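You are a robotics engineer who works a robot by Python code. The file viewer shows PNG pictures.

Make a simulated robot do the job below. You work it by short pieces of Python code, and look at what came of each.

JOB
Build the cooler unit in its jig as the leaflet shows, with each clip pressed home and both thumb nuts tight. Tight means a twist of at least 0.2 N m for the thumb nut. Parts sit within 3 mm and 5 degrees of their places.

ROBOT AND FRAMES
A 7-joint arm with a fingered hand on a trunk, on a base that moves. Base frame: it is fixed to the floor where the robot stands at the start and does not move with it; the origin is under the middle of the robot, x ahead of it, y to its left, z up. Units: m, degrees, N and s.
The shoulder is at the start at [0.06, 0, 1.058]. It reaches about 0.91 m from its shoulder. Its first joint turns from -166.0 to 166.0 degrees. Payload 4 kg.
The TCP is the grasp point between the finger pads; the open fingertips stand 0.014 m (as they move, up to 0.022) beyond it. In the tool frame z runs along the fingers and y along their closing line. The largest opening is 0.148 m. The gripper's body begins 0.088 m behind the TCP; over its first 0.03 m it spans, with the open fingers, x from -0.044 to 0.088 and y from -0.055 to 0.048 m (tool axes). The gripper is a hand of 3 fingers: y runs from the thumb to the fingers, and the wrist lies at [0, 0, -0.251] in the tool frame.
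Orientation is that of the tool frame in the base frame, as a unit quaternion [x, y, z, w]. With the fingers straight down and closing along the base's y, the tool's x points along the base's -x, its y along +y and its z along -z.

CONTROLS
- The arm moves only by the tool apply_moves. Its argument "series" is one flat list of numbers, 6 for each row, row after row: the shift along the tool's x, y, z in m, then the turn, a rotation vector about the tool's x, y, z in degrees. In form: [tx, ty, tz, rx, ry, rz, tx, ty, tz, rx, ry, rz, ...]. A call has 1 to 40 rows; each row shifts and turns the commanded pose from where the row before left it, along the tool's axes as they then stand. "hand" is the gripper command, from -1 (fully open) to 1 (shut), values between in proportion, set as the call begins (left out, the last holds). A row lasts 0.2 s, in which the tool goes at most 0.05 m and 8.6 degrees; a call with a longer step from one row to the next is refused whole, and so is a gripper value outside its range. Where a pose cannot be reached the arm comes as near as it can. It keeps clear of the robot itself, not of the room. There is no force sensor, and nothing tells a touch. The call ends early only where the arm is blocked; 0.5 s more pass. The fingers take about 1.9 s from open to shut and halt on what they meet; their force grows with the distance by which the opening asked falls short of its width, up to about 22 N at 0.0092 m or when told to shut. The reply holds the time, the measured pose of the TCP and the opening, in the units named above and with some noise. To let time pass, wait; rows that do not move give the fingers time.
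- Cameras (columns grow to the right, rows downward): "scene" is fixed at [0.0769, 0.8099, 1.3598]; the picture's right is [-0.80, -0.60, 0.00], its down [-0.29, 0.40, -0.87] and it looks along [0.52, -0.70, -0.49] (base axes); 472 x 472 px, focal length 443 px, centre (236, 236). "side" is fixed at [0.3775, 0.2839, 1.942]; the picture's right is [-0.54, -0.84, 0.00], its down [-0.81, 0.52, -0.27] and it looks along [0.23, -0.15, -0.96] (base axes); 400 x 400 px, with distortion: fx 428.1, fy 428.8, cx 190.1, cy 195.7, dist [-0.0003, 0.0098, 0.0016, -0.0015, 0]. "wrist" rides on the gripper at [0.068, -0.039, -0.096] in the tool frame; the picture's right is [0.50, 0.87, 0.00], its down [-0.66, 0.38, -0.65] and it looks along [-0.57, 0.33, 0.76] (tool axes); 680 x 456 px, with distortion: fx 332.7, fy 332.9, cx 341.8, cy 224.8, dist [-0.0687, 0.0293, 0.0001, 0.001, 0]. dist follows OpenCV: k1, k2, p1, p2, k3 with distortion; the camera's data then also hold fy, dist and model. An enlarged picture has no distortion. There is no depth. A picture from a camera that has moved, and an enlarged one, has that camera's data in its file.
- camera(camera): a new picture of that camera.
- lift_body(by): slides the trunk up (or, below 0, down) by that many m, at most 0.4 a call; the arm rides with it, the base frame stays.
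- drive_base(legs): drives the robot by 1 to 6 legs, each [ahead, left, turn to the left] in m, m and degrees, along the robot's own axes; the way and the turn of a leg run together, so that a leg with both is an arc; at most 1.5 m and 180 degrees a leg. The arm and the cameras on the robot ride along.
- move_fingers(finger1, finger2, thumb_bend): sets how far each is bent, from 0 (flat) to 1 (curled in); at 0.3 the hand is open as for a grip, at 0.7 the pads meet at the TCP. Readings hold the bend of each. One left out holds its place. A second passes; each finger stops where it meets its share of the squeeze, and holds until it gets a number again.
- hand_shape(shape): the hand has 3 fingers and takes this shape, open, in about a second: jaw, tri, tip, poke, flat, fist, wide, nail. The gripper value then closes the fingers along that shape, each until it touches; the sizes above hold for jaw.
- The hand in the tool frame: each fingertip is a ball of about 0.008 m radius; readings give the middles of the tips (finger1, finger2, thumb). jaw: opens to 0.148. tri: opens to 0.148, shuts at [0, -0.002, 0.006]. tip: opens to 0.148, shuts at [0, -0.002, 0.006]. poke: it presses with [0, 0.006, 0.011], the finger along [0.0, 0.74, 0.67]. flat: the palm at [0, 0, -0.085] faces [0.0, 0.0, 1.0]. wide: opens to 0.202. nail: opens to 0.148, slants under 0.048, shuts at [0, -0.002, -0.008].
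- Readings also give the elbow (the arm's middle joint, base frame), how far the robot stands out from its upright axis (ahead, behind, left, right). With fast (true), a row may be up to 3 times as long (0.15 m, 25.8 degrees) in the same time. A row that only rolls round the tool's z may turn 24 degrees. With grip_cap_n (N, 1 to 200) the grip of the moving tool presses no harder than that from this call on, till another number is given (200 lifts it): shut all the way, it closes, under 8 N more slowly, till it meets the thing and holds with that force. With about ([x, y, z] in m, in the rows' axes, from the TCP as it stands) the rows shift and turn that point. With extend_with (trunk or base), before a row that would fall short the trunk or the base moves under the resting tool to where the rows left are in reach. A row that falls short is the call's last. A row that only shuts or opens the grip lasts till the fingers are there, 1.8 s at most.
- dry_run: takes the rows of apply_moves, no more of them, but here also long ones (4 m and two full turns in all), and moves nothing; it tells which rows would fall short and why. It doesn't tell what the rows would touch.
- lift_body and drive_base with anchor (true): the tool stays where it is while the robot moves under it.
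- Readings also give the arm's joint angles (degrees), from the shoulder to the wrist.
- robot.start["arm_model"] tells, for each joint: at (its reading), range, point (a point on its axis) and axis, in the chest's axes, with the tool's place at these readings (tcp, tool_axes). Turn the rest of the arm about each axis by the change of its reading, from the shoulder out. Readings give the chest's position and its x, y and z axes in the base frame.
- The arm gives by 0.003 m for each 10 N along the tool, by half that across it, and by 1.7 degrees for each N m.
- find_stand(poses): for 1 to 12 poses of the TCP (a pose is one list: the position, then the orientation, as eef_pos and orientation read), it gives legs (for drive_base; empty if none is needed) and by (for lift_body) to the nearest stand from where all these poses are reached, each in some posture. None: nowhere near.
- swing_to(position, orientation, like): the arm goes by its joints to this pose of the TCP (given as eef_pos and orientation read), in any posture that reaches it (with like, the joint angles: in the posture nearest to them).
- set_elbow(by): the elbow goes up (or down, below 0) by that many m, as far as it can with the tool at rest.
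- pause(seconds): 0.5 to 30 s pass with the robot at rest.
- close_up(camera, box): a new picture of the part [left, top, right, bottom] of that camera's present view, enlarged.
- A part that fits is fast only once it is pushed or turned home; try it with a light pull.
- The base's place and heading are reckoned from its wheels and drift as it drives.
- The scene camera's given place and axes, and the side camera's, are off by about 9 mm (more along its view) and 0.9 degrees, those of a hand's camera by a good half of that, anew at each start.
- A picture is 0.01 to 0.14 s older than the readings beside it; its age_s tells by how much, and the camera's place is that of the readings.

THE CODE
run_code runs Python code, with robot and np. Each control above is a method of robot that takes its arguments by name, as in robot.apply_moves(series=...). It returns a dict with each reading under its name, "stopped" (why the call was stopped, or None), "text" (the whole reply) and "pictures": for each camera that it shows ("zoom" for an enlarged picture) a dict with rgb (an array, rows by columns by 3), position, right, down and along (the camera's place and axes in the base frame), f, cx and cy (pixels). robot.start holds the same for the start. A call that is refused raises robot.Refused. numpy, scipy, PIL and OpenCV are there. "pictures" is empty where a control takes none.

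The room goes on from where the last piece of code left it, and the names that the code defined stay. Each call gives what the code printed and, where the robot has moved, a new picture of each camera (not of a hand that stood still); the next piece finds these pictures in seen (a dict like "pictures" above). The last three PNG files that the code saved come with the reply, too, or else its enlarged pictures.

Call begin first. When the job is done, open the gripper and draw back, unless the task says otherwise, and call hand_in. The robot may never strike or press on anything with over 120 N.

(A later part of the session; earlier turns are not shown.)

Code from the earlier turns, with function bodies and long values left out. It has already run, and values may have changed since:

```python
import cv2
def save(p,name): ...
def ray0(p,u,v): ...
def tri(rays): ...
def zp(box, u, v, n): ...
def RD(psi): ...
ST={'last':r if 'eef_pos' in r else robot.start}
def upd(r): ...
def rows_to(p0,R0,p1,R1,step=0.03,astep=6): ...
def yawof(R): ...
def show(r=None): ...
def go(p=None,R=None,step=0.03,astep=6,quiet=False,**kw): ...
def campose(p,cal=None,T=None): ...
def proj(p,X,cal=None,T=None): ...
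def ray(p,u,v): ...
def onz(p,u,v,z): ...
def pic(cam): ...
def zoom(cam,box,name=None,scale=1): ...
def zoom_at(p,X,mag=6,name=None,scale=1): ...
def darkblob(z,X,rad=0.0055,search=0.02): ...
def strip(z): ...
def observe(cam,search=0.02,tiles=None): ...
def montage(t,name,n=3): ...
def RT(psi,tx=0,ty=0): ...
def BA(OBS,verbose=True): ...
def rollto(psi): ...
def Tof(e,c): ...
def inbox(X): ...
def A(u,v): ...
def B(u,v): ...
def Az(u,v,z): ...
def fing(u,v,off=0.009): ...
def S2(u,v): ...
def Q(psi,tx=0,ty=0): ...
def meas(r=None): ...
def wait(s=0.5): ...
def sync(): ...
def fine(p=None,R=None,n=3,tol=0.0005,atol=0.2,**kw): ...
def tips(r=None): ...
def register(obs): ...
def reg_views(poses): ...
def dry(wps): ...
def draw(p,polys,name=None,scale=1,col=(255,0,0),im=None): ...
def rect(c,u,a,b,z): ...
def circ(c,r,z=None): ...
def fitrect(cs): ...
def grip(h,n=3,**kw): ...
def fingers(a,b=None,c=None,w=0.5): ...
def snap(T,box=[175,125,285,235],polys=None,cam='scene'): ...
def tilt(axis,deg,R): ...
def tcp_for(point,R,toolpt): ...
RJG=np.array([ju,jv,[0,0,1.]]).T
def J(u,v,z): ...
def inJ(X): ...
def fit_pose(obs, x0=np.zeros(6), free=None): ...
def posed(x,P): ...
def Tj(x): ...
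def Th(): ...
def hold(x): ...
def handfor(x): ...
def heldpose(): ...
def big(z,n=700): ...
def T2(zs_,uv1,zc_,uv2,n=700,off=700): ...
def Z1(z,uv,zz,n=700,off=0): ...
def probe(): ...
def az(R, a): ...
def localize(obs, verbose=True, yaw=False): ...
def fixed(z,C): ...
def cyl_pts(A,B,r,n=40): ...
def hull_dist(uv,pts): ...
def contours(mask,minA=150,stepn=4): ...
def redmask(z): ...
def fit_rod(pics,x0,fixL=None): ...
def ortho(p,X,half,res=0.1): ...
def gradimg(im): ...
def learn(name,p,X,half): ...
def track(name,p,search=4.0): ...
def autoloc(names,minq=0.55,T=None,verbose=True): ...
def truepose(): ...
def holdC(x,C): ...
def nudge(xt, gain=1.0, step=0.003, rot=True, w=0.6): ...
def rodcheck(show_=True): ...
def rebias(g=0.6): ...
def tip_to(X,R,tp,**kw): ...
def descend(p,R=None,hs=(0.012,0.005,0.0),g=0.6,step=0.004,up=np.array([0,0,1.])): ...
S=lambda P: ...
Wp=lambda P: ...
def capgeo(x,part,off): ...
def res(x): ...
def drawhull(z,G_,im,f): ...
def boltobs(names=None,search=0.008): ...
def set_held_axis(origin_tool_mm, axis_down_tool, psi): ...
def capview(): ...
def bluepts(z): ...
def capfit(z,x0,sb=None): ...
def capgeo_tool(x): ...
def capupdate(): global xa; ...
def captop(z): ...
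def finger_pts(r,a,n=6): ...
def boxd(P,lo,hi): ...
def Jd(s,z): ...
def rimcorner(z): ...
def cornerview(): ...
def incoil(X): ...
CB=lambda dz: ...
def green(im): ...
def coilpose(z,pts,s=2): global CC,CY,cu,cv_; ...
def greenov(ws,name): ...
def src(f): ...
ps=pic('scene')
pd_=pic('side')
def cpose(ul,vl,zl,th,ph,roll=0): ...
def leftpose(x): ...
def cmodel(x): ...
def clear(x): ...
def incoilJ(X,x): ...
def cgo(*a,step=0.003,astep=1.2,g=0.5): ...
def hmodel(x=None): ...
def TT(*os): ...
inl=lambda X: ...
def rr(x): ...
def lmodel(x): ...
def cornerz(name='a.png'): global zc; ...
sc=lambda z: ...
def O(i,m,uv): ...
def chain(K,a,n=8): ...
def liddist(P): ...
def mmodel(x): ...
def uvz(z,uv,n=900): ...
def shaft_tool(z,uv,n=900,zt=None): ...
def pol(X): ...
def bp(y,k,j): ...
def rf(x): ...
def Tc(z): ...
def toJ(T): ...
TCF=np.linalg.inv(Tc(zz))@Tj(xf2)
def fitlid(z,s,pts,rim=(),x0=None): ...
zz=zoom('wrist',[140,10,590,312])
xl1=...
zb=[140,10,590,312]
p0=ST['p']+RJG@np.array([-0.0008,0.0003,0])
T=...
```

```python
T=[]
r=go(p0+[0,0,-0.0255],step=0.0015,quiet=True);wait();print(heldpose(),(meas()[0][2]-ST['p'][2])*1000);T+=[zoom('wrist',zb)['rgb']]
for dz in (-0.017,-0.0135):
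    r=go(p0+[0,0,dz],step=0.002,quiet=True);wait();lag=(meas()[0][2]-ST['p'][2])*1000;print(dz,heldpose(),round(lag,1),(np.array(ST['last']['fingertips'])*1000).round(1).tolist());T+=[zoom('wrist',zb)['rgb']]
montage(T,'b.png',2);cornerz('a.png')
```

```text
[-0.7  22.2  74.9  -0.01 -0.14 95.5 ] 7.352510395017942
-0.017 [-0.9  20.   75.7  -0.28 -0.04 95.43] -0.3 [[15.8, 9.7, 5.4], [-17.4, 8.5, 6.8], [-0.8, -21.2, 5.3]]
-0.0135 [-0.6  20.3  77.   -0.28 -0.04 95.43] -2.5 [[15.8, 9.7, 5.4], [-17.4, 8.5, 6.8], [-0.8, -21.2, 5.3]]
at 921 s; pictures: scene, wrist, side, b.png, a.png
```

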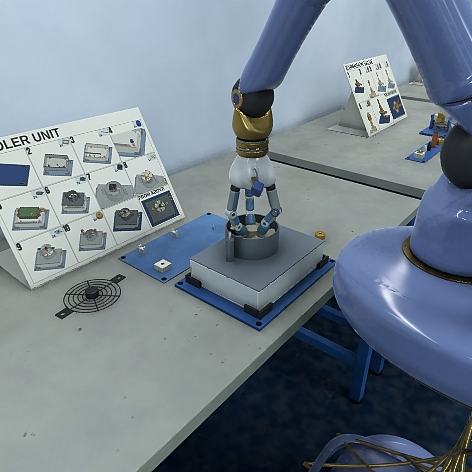

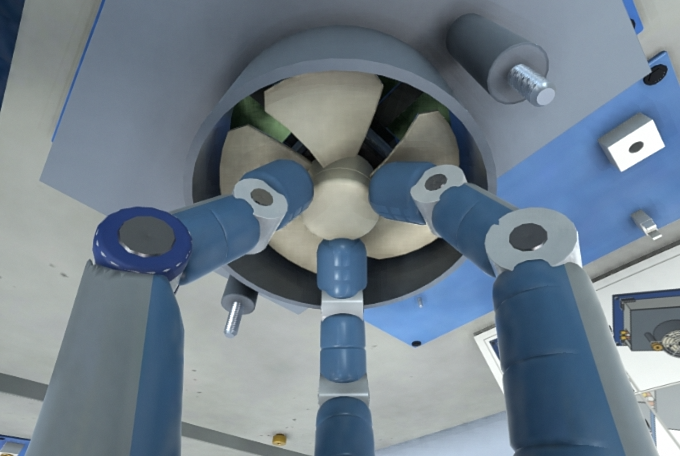

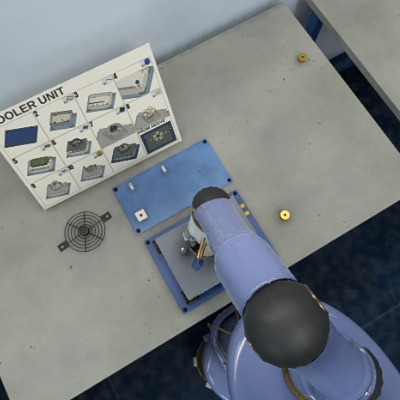

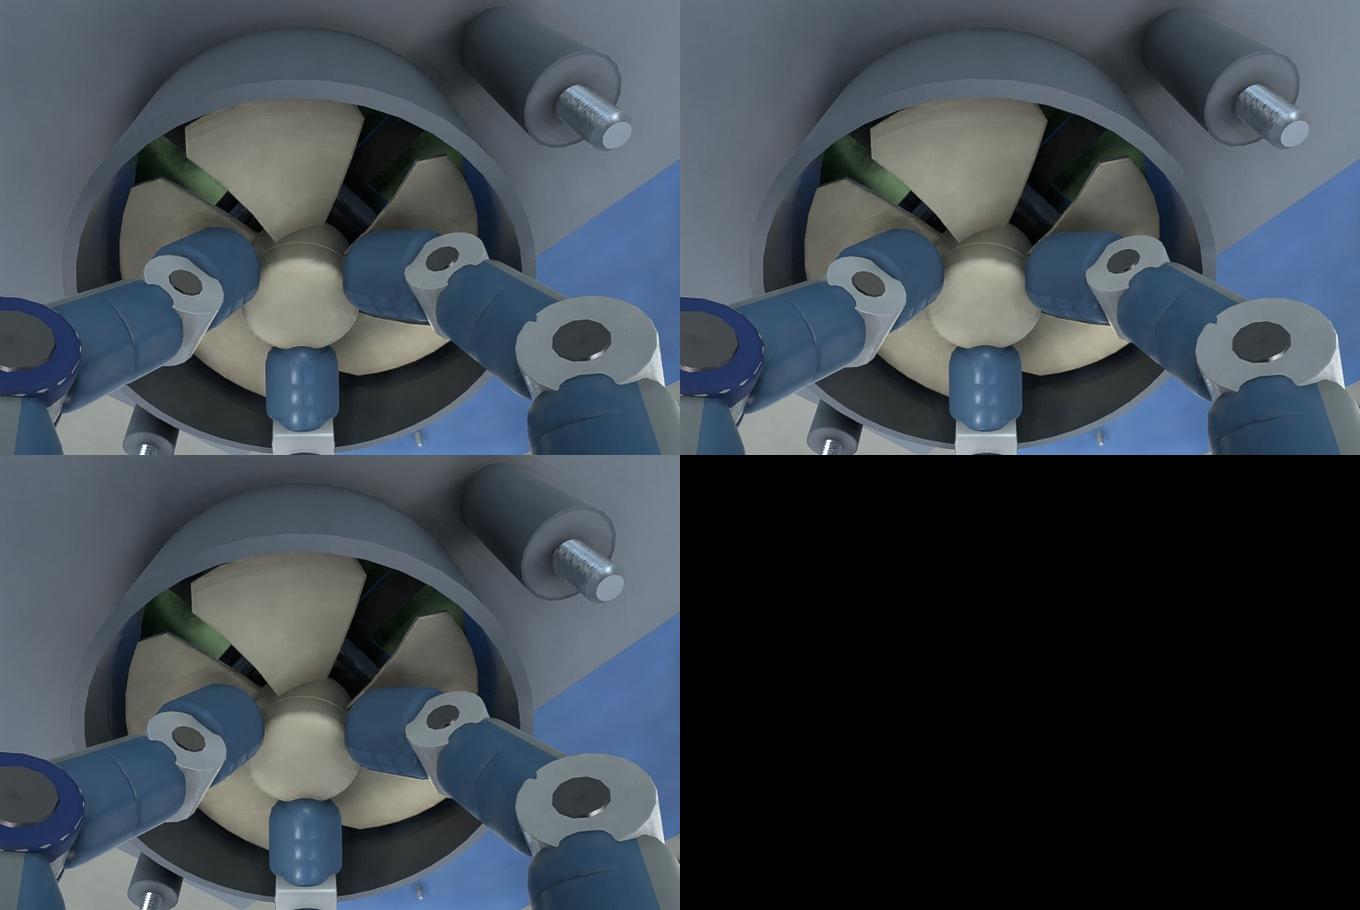

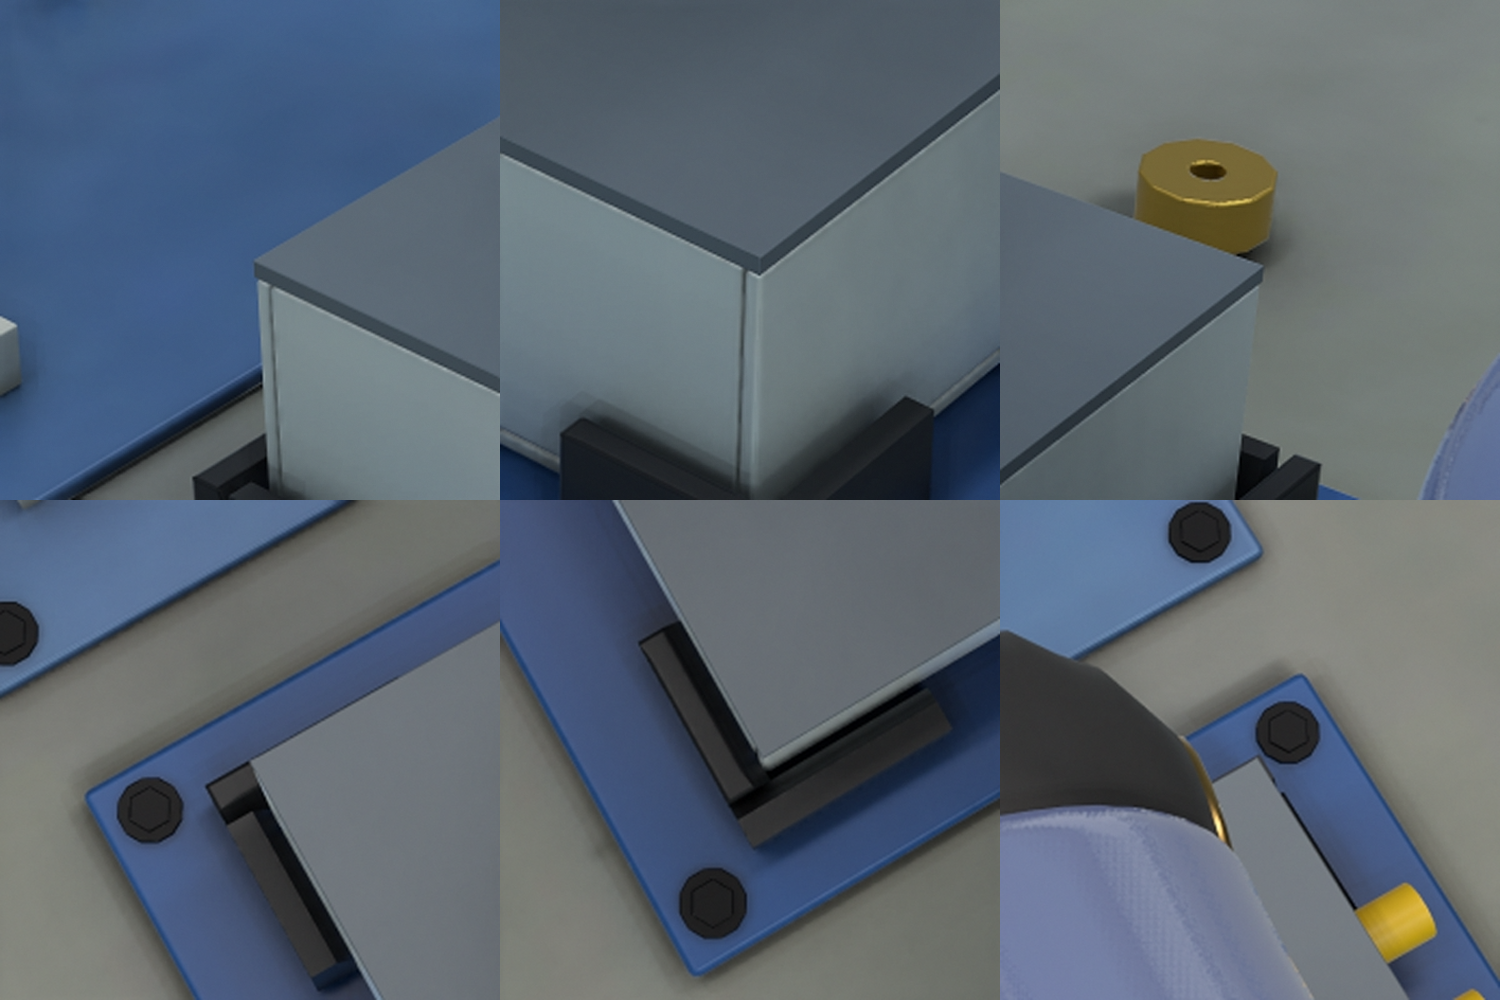

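```python
T=T[-1:]
r=go(p0+[0,0,-0.0105],step=0.0015,quiet=True);wait();lag=(meas()[0][2]-ST['p'][2])*1000;print(heldpose(),round(lag,1),(np.array(ST['last']['fingertips'])*1000).round(1).tolist());T+=[zoom('wrist',zb)['rgb']]
montage(T,'b.png',2);cornerz('a.png')
```

```text
[-0.5  20.6  82.7  -0.28 -0.04 95.5 ] 0.2 [[15.8, 9.7, 5.4], [-17.4, 8.5, 6.8], [-1.0, -21.5, 6.4]]
at 922 s; pictures: scene, wrist, side, b.png, a.png
```

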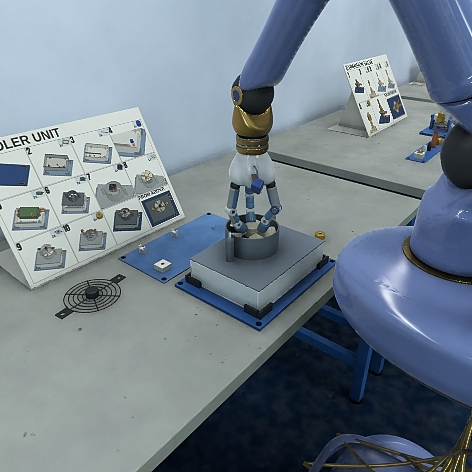

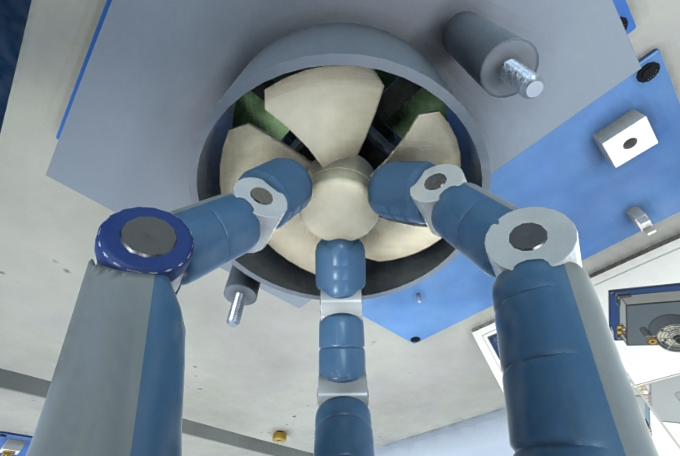

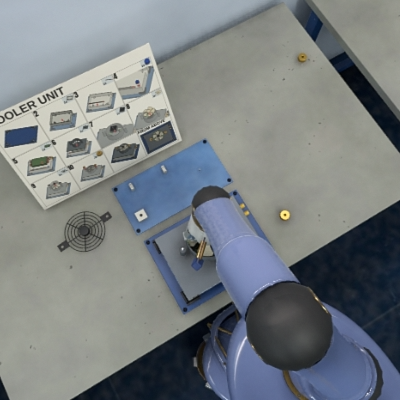

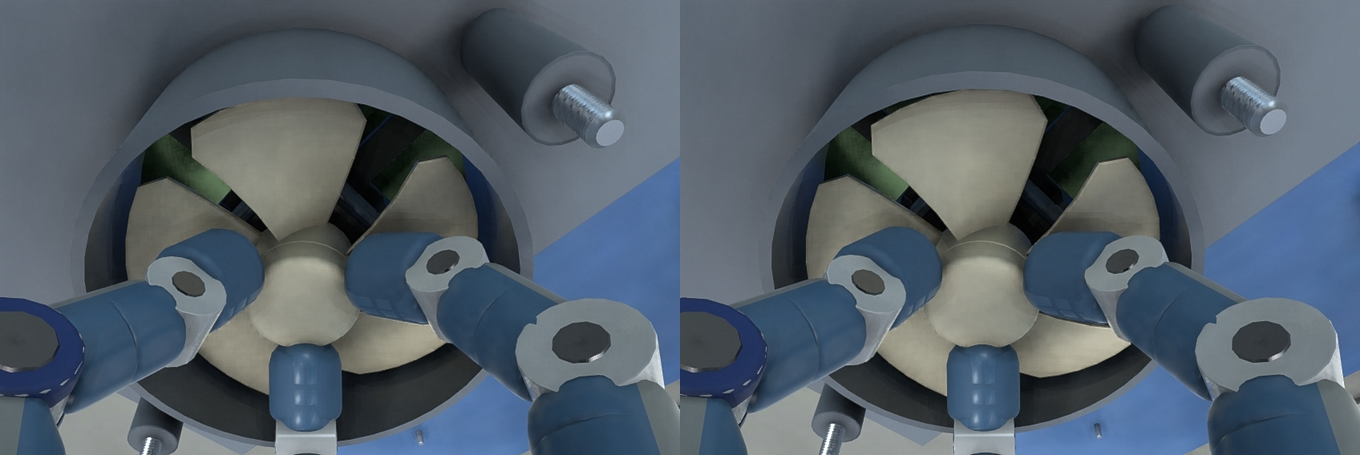

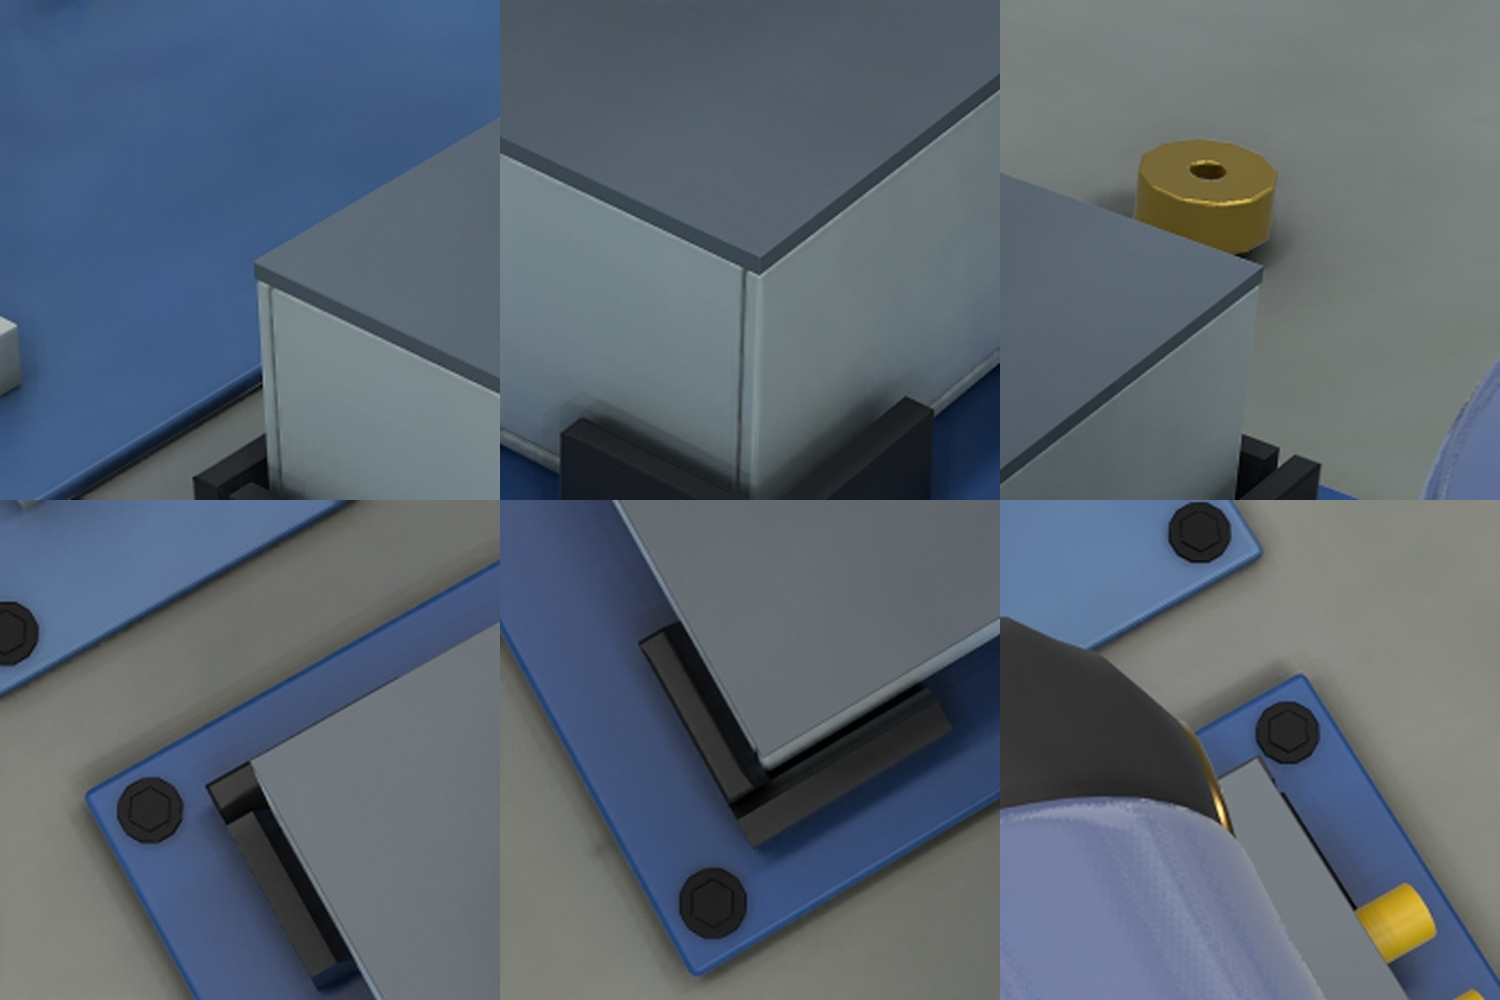

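```python
T=[]
for dz in (-0.013,-0.0145,-0.016,-0.0175,-0.019,-0.022,-0.025,-0.028):
    r=go(p0+[0,0,dz],step=0.0015,quiet=True);wait();lag=(meas()[0][2]-ST['p'][2])*1000;z_=zoom('wrist',zb);print(dz,heldpose()[:3],round(lag,1),toJ(Tc(z_)@TCF)[2]);T+=[z_['rgb']]
montage(T[1::2],'b.png',2)
```

```text
-0.013 [-1.  20.  79.6] -0.4 80.3
-0.0145 [ 1.3 20.3 78.4] -0.1 77.1
-0.016 [ 0.2 20.9 77.6] 0.6 78.2
-0.0175 [ 0.7 19.6 75. ] -0.5 75.8
-0.019 [ 0.5 19.8 74.9] 0.9 75.7
-0.022 [ 0.6 19.9 74.5] 3.5 75.3
-0.025 [ 1.  20.7 74. ] 6.0 73.4
-0.028 [ 1.  20.6 73.7] 8.7 73.1
at 931 s; pictures: scene, wrist, side, b.png
```

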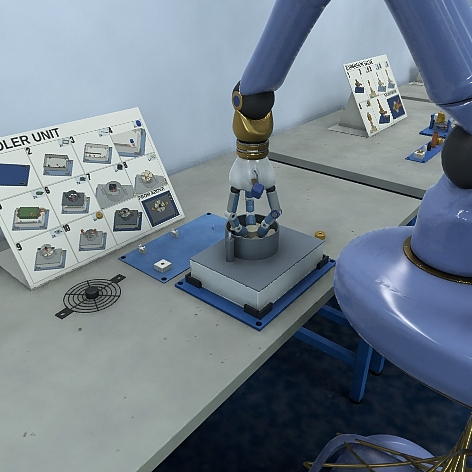

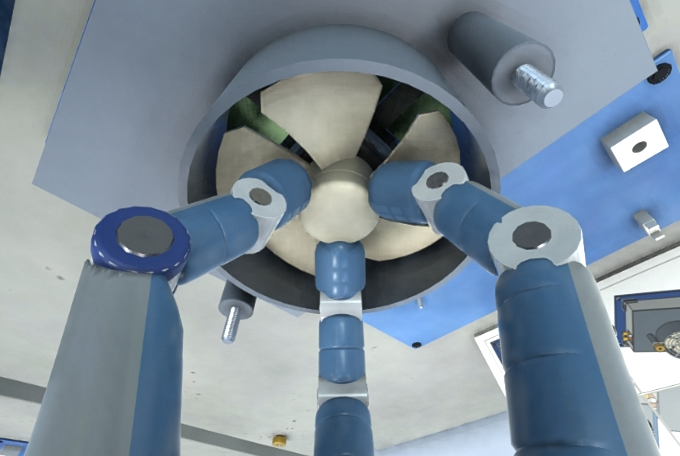

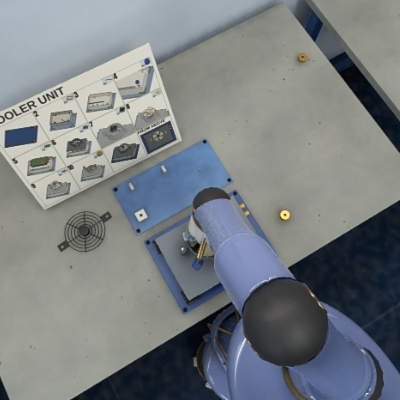

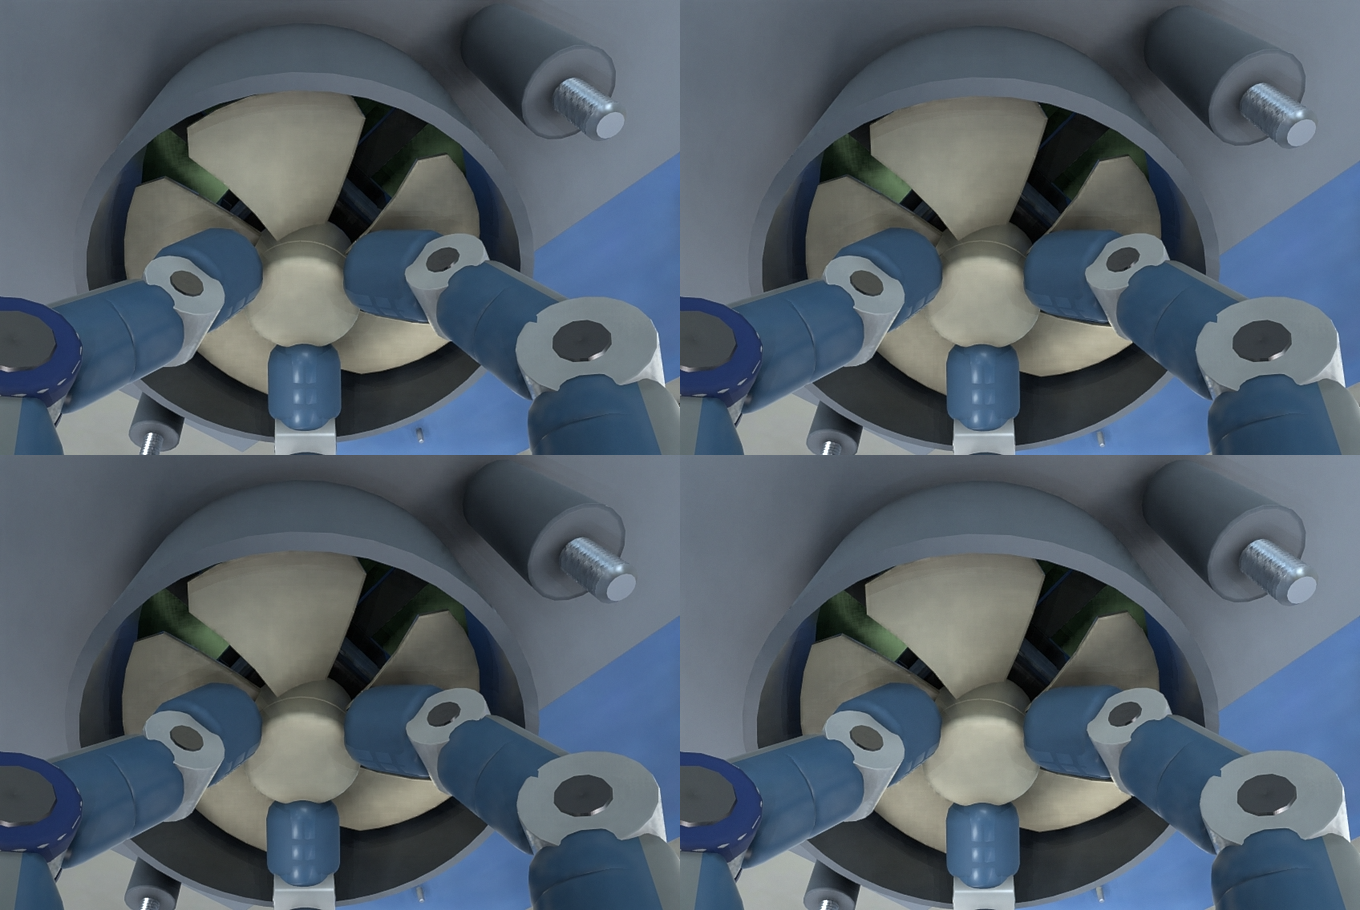

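```python
def tm(im,ref,c,hw=22,sr=30):
    g=lambda a:cv2.cvtColor(a,cv2.COLOR_RGB2GRAY).astype(np.float32)
    u,v=c;t=g(ref)[v-hw:v+hw,u-hw:u+hw];u0,v0=max(u-hw-sr,0),max(v-hw-sr,0);S=g(im)[v0:v+hw+sr,u0:u+hw+sr]
    R_=cv2.matchTemplate(S,t,cv2.TM_CCOEFF_NORMED);_,q,_,(i,j)=cv2.minMaxLoc(R_)
    def sub(a,b,c_): 
        d=a-2*b+c_;return 0 if d==0 else 0.5*(a-c_)/d
    di=sub(*R_[j,i-1:i+2]) if 0<i<R_.shape[1]-1 else 0;dj=sub(*R_[j-1:j+2,i]) if 0<j<R_.shape[0]-1 else 0
    return np.array([u0+i+di+hw-u,v0+j+dj+hw-v]).round(1)
ref=T[-1];T=[]
for dz in (-0.020,-0.018,-0.017,-0.016,-0.015):
    r=go(p0+[0,0,dz],step=0.002,quiet=True);wait(0.8);lag=(meas()[0][2]-ST['p'][2])*1000;im=zoom('wrist',zb)['rgb'];T.append(im)
    print(dz,round(lag,1),'stud',tm(im,ref,(620,135)),'rim',tm(im,ref,(300,88),hw=30)[1],'blade',tm(im,ref,(455,160)),'hub',tm(im,ref,(300,245)))
montage([ref,T[-1]],'b.png',2)
```

```text
-0.02 2.0 stud [0.3 0.1] rim 0.2 blade [ 2.1 -0. ] hub [ 2.9 -0.8]
-0.018 0.5 stud [-5.5 -2.3] rim -1.2 blade [ 0.7 -0.6] hub [ 2.3 -1.9]
-0.017 -0.5 stud [-5.5 -2.1] rim -1.2 blade [ 0.6 -0.6] hub [ 2.2 -1.9]
-0.016 -1.1 stud [-7.5 -2.9] rim -1.9 blade [ 0.  -1.1] hub [ 1.8 -2.7]
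-0.015 -0.9 stud [-11.1  -1.1] rim -0.1 blade [-2.  0.] hub [ 0.8 -2.3]
at 938 s; pictures: scene, wrist, side, b.png
```

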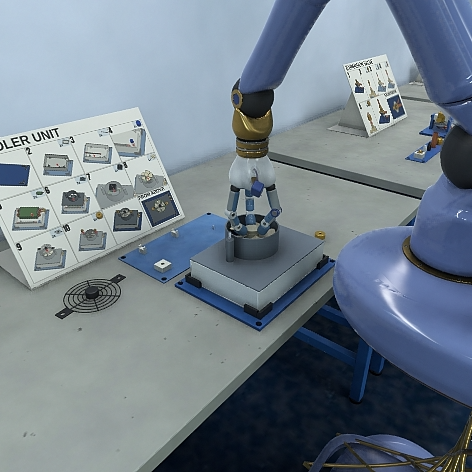

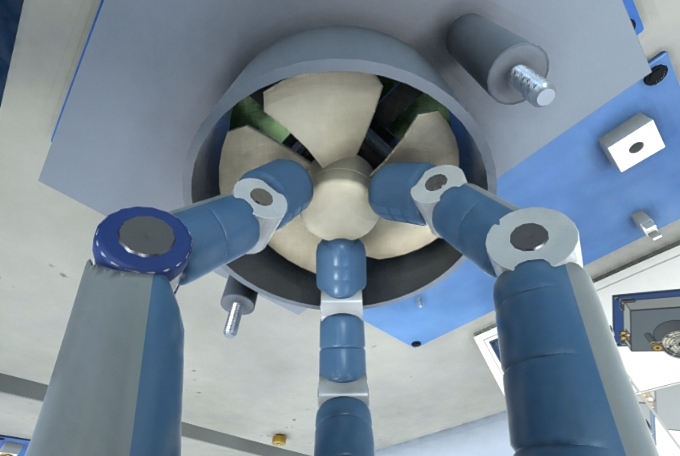

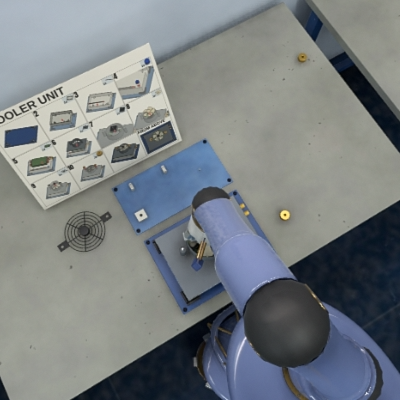

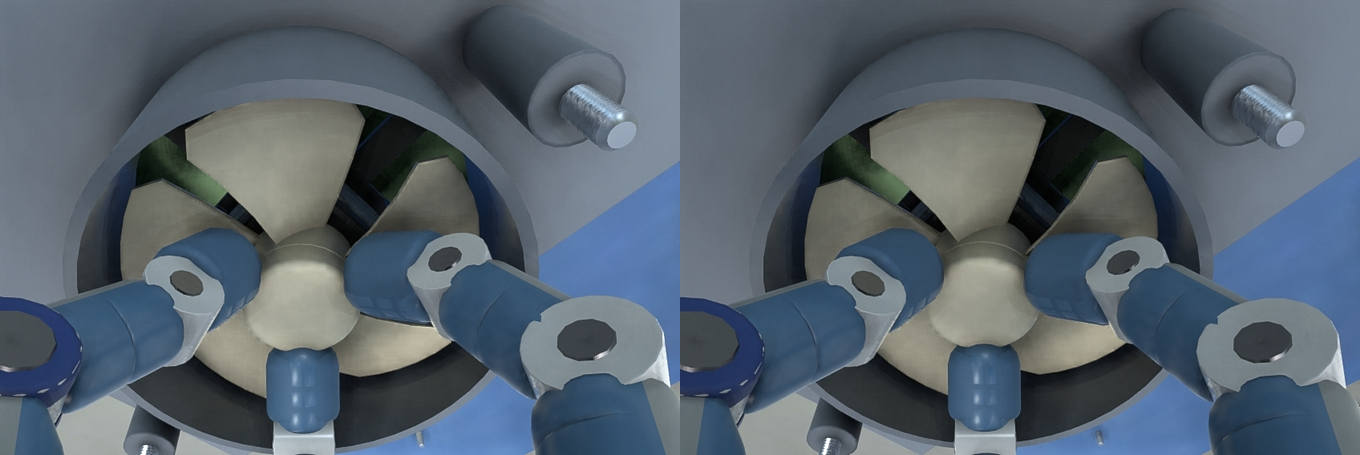

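```python
for dz in (-0.014,-0.013,-0.012,-0.011,-0.010,-0.009,-0.010,-0.011,-0.012,-0.013,-0.014,-0.015,-0.016,-0.017,-0.018):
    r=go(p0+[0,0,dz],step=0.002,quiet=True);wait(0.6);lag=(meas()[0][2]-ST['p'][2])*1000;im=zoom('wrist',zb)['rgb']
    print(dz,round(lag,1),'stud',tm(im,ref,(620,135),sr=36),'rim',tm(im,ref,(300,88),hw=30)[1],'blade',tm(im,ref,(455,160)),'hub',tm(im,ref,(300,245)))
save(im,'b.png')
```

```text
-0.014 -1.8 stud [-14.8  -5.2] rim -3.3 blade [-4.2 -2.7] hub [-0.1 -4.9]
-0.013 -2.7 stud [-13.4  -6.5] rim -4.7 blade [-3.2 -3.7] hub [ 0.7 -5.8]
-0.012 -3.6 stud [-15.8  -4.7] rim -3.0 blade [-5.  -2.8] hub [-0.3 -5. ]
-0.011 -0.8 stud [-26.3 -11.7] rim -7.7 blade [-3.2 -3.1] hub [-1.2 -5.4]
-0.01 -0.5 stud [-26.3 -14.4] rim -9.2 blade [-0.8 -3.9] hub [-1.1 -5.5]
-0.009 -1.4 stud [-29.  -21.3] rim 30.0 blade [ 1.  -6.2] hub [-1.6 -5.8]
-0.01 -0.7 stud [-28.4 -19. ] rim 30.0 blade [-1.3 -5.8] hub [-1.4 -5.8]
-0.011 -0.0 stud [-25.3 -15.8] rim -11.1 blade [ 0.9 -2.3] hub [-2.  -5.1]
-0.012 -0.3 stud [-20.4 -17.4] rim -12.1 blade [ 4.1 -2.8] hub [-1.8 -5.1]
-0.013 0.7 stud [-20.3 -17.1] rim -12.0 blade [ 4.1 -2.8] hub [-1.8 -5.1]
-0.014 0.3 stud [-16.2 -12. ] rim -8.9 blade [ 1.9 -2.2] hub [-1.4 -5.1]
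-0.015 -0.4 stud [-13.   -8.9] rim -6.9 blade [-0.6 -3.5] hub [-1.3 -5.3]
-0.016 0.6 stud [-13.   -8.9] rim -6.8 blade [-0.6 -3.5] hub [-1.3 -5.3]
-0.017 1.2 stud [-9.9 -5.8] rim -4.6 blade [-2.3 -2.9] hub [-1.3 -5.3]
-0.018 0.9 stud [-8.2 -4. ] rim -3.1 blade [-6.1 -5. ] hub [-1.5 -5. ]
at 954 s; pictures: scene, wrist, side, b.png
```

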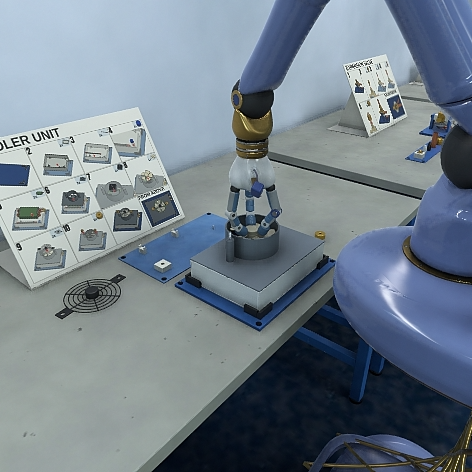

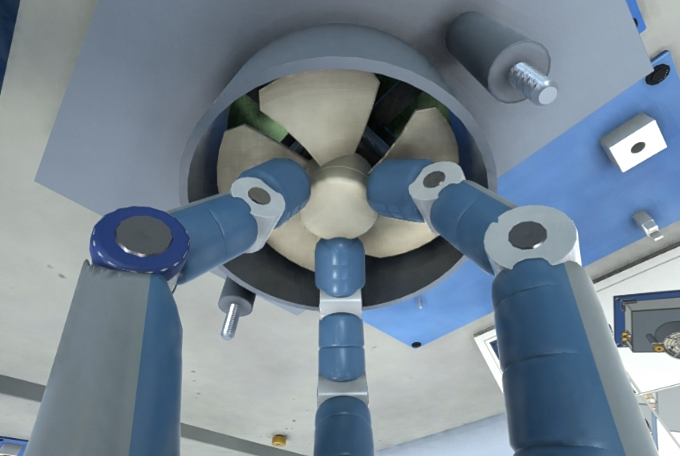

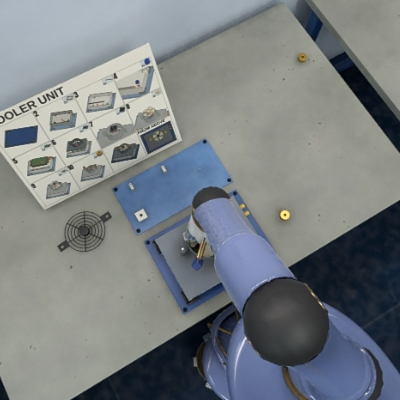

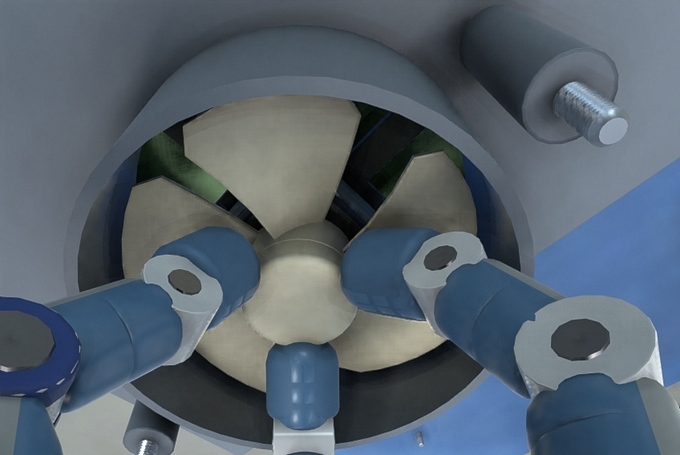

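```python
for dz in (-0.022,-0.028,-0.018,-0.0145,-0.027,-0.018):
    r=go(p0+[0,0,dz],step=0.002,quiet=True);wait(0.6);lag=(meas()[0][2]-ST['p'][2])*1000;im=zoom('wrist',zb)['rgb']
    print(dz,round(lag,1),'stud',tm(im,ref,(620,135),sr=36),'rim',tm(im,ref,(300,88),hw=30)[1],'blade',tm(im,ref,(455,160)),'hub',tm(im,ref,(300,245)))
grip(0.52,3)
go(ST['p']+[0,0,0.012],step=0.003,quiet=True);go(ST['p']+[0,0,0.06],step=0.015,quiet=True);wait()
pw=pic('wrist');save(cv2.resize(pw['rgb'],None,fx=2,fy=2,interpolation=cv2.INTER_CUBIC),'c.png')
go([0.52,-0.10,1.03],-90,astep=8,quiet=True,hand=0.3);wait()
zd=zoom_at(pd_,J(0,20,95),6);zs=zoom_at(ps,J(0,20,95),7);save(np.hstack([big(zd,900),big(zs,900)]),'b.png')
Gd=np.array([0.7253,0.3966,0.825]);zg=[zoom_at(pd_,Gd,6),zoom_at(ps,Gd,5.5)];save(np.hstack([big(z,900) for z in zg]),'a.png')
```

```text
-0.022 3.1 stud [-4.8 -1.8] rim -2.1 blade [-5.5 -4.3] hub [-1.7 -3.2]
-0.028 8.7 stud [-2.  -0.9] rim -1.0 blade [-4.5 -3. ] hub [-1.2 -1.9]
-0.018 0.4 stud [-5.1 -7. ] rim -5.6 blade [-1.  -5.9] hub [ 1.3 -4.3]
-0.0145 -1.5 stud [-10.5  -6.9] rim -5.3 blade [-3.4 -5.8] hub [ 1.1 -5.9]
-0.027 9.1 stud [-6.1 -1.8] rim -2.0 blade [-3.7 -2.3] hub [-1.8 -0.8]
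-0.018 0.6 stud [-10.    0.6] rim 0.5 blade [-4.4 -0.8] hub [-0.4 -1.3]
w 0.0363 tips [[22.2, 13.0, 6.5], [-22.8, 13.5, 6.1], [0.1, -24.8, 5.9]]
at 972 s; pictures: scene, wrist, side, c.png, b.png, a.png
```

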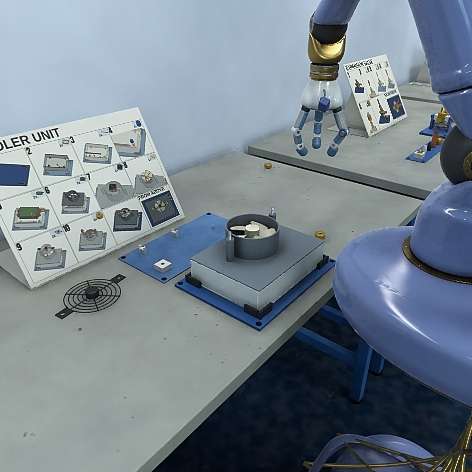

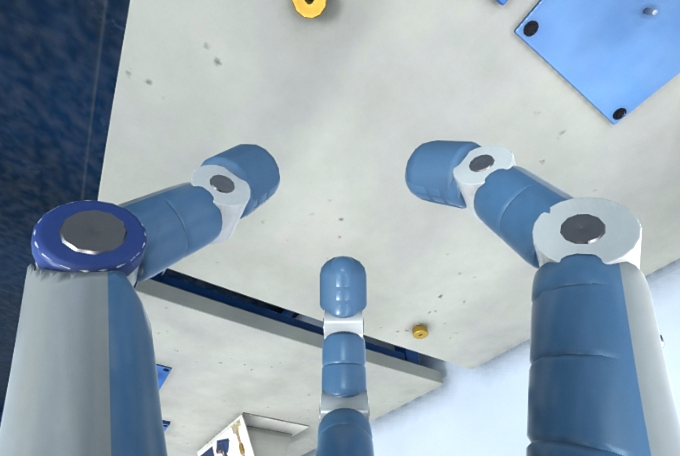

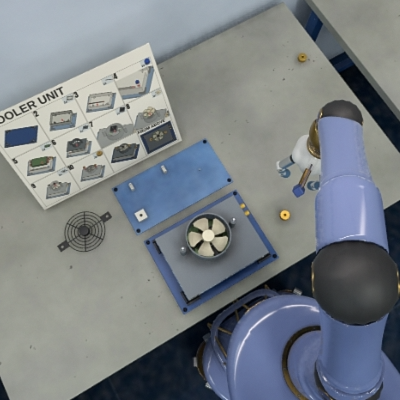

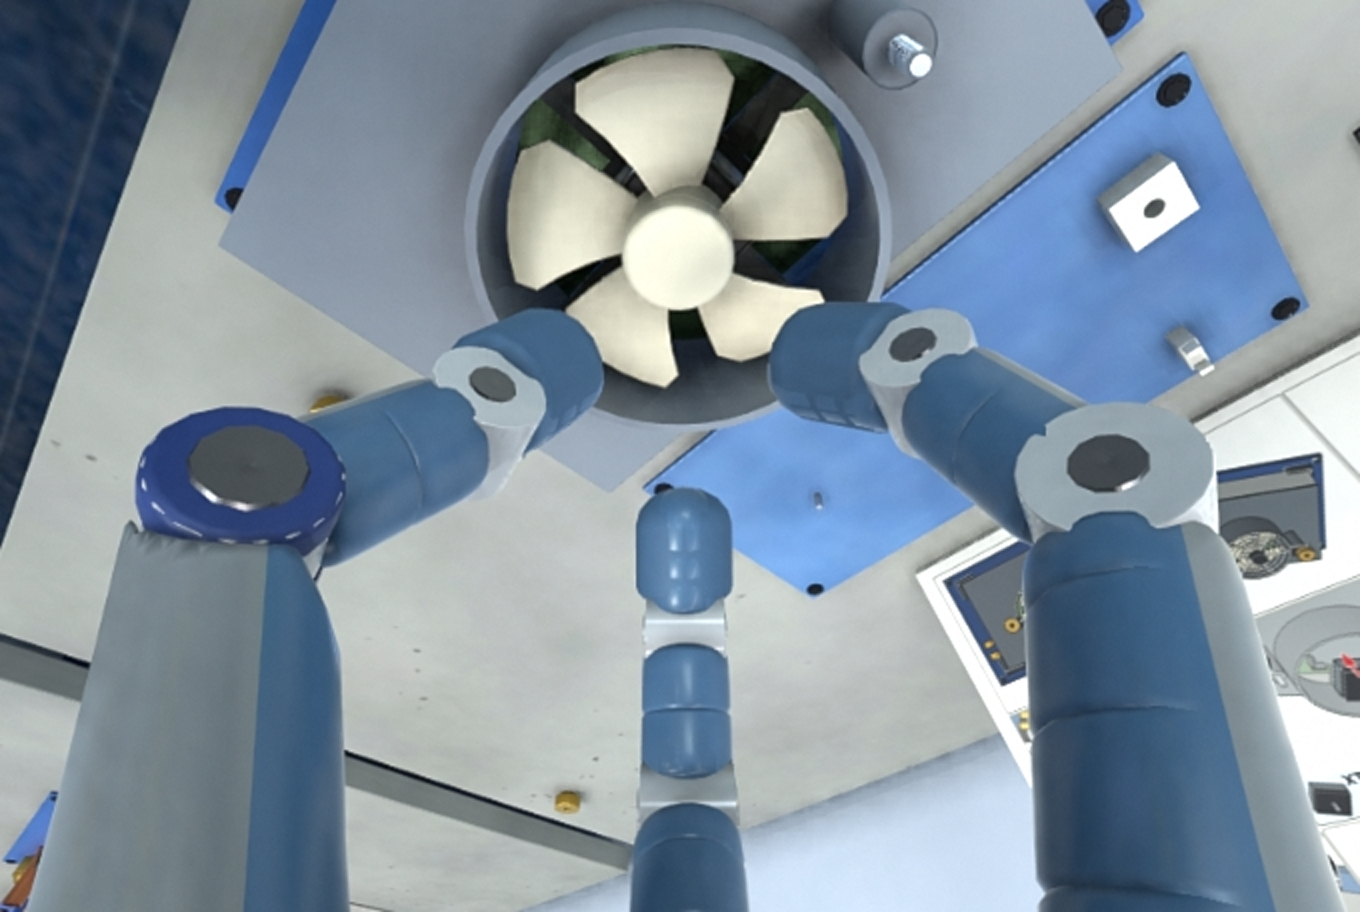

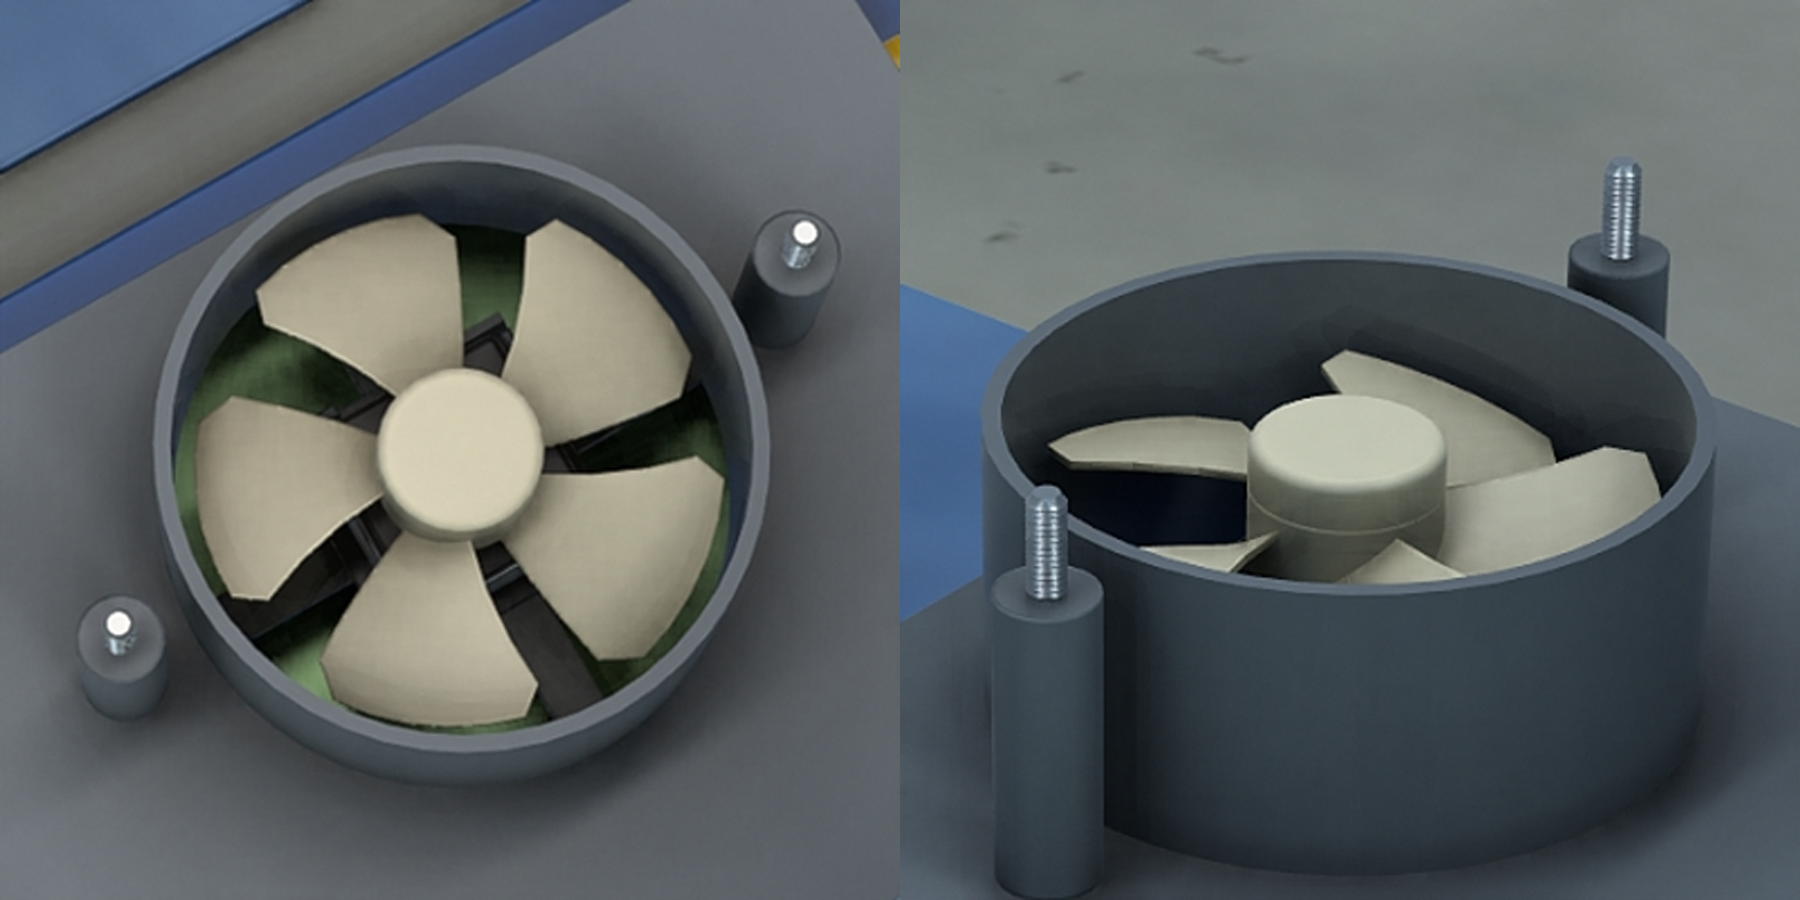

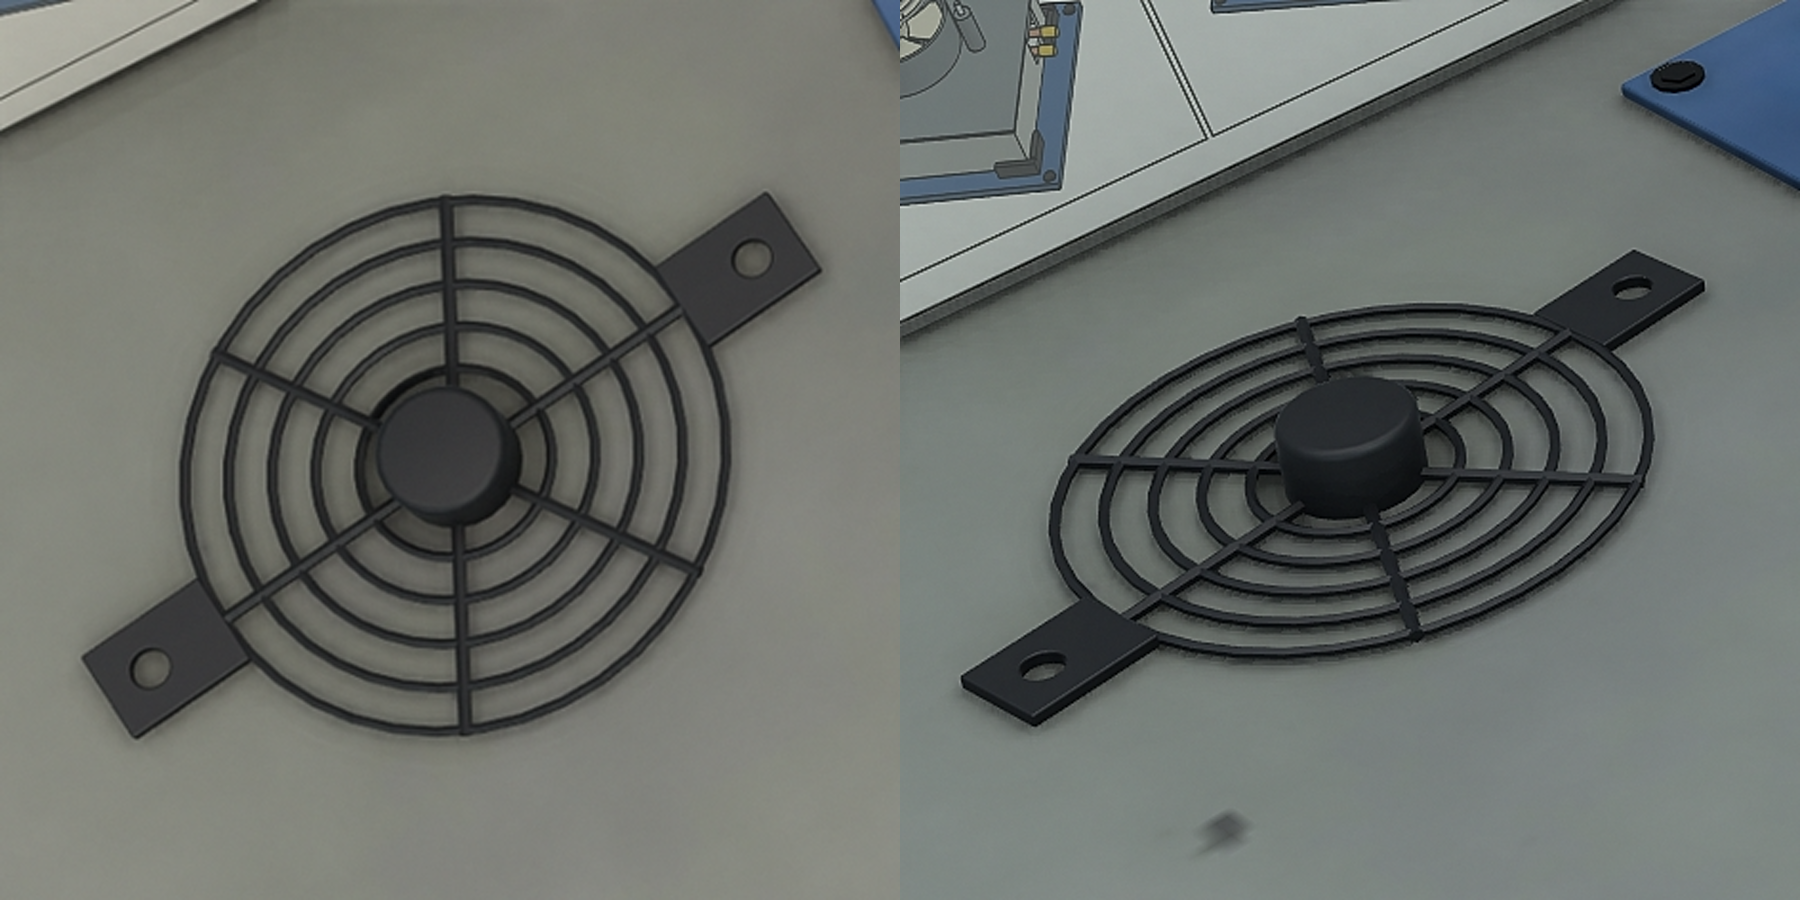

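```python
go([0.66,0.06,0.99],-140,astep=8,quiet=True,hand=-1)
Rv=RT(150)
go([0.66,0.09,0.97],-210,astep=8,quiet=True);wait()
go(None,tilt([0,1,0],0,RD(-210)),quiet=True)
pw=pic('wrist');save(pw,'a.png')
z1=zoom('side',[138,118,178,158]);save(big(z1,900),'b.png')
z2=zoom('scene',[136,186,186,236]);save(big(z2,900),'c.png')
```

```text
at 977 s; pictures: scene, wrist, side, a.png, b.png, c.png
```

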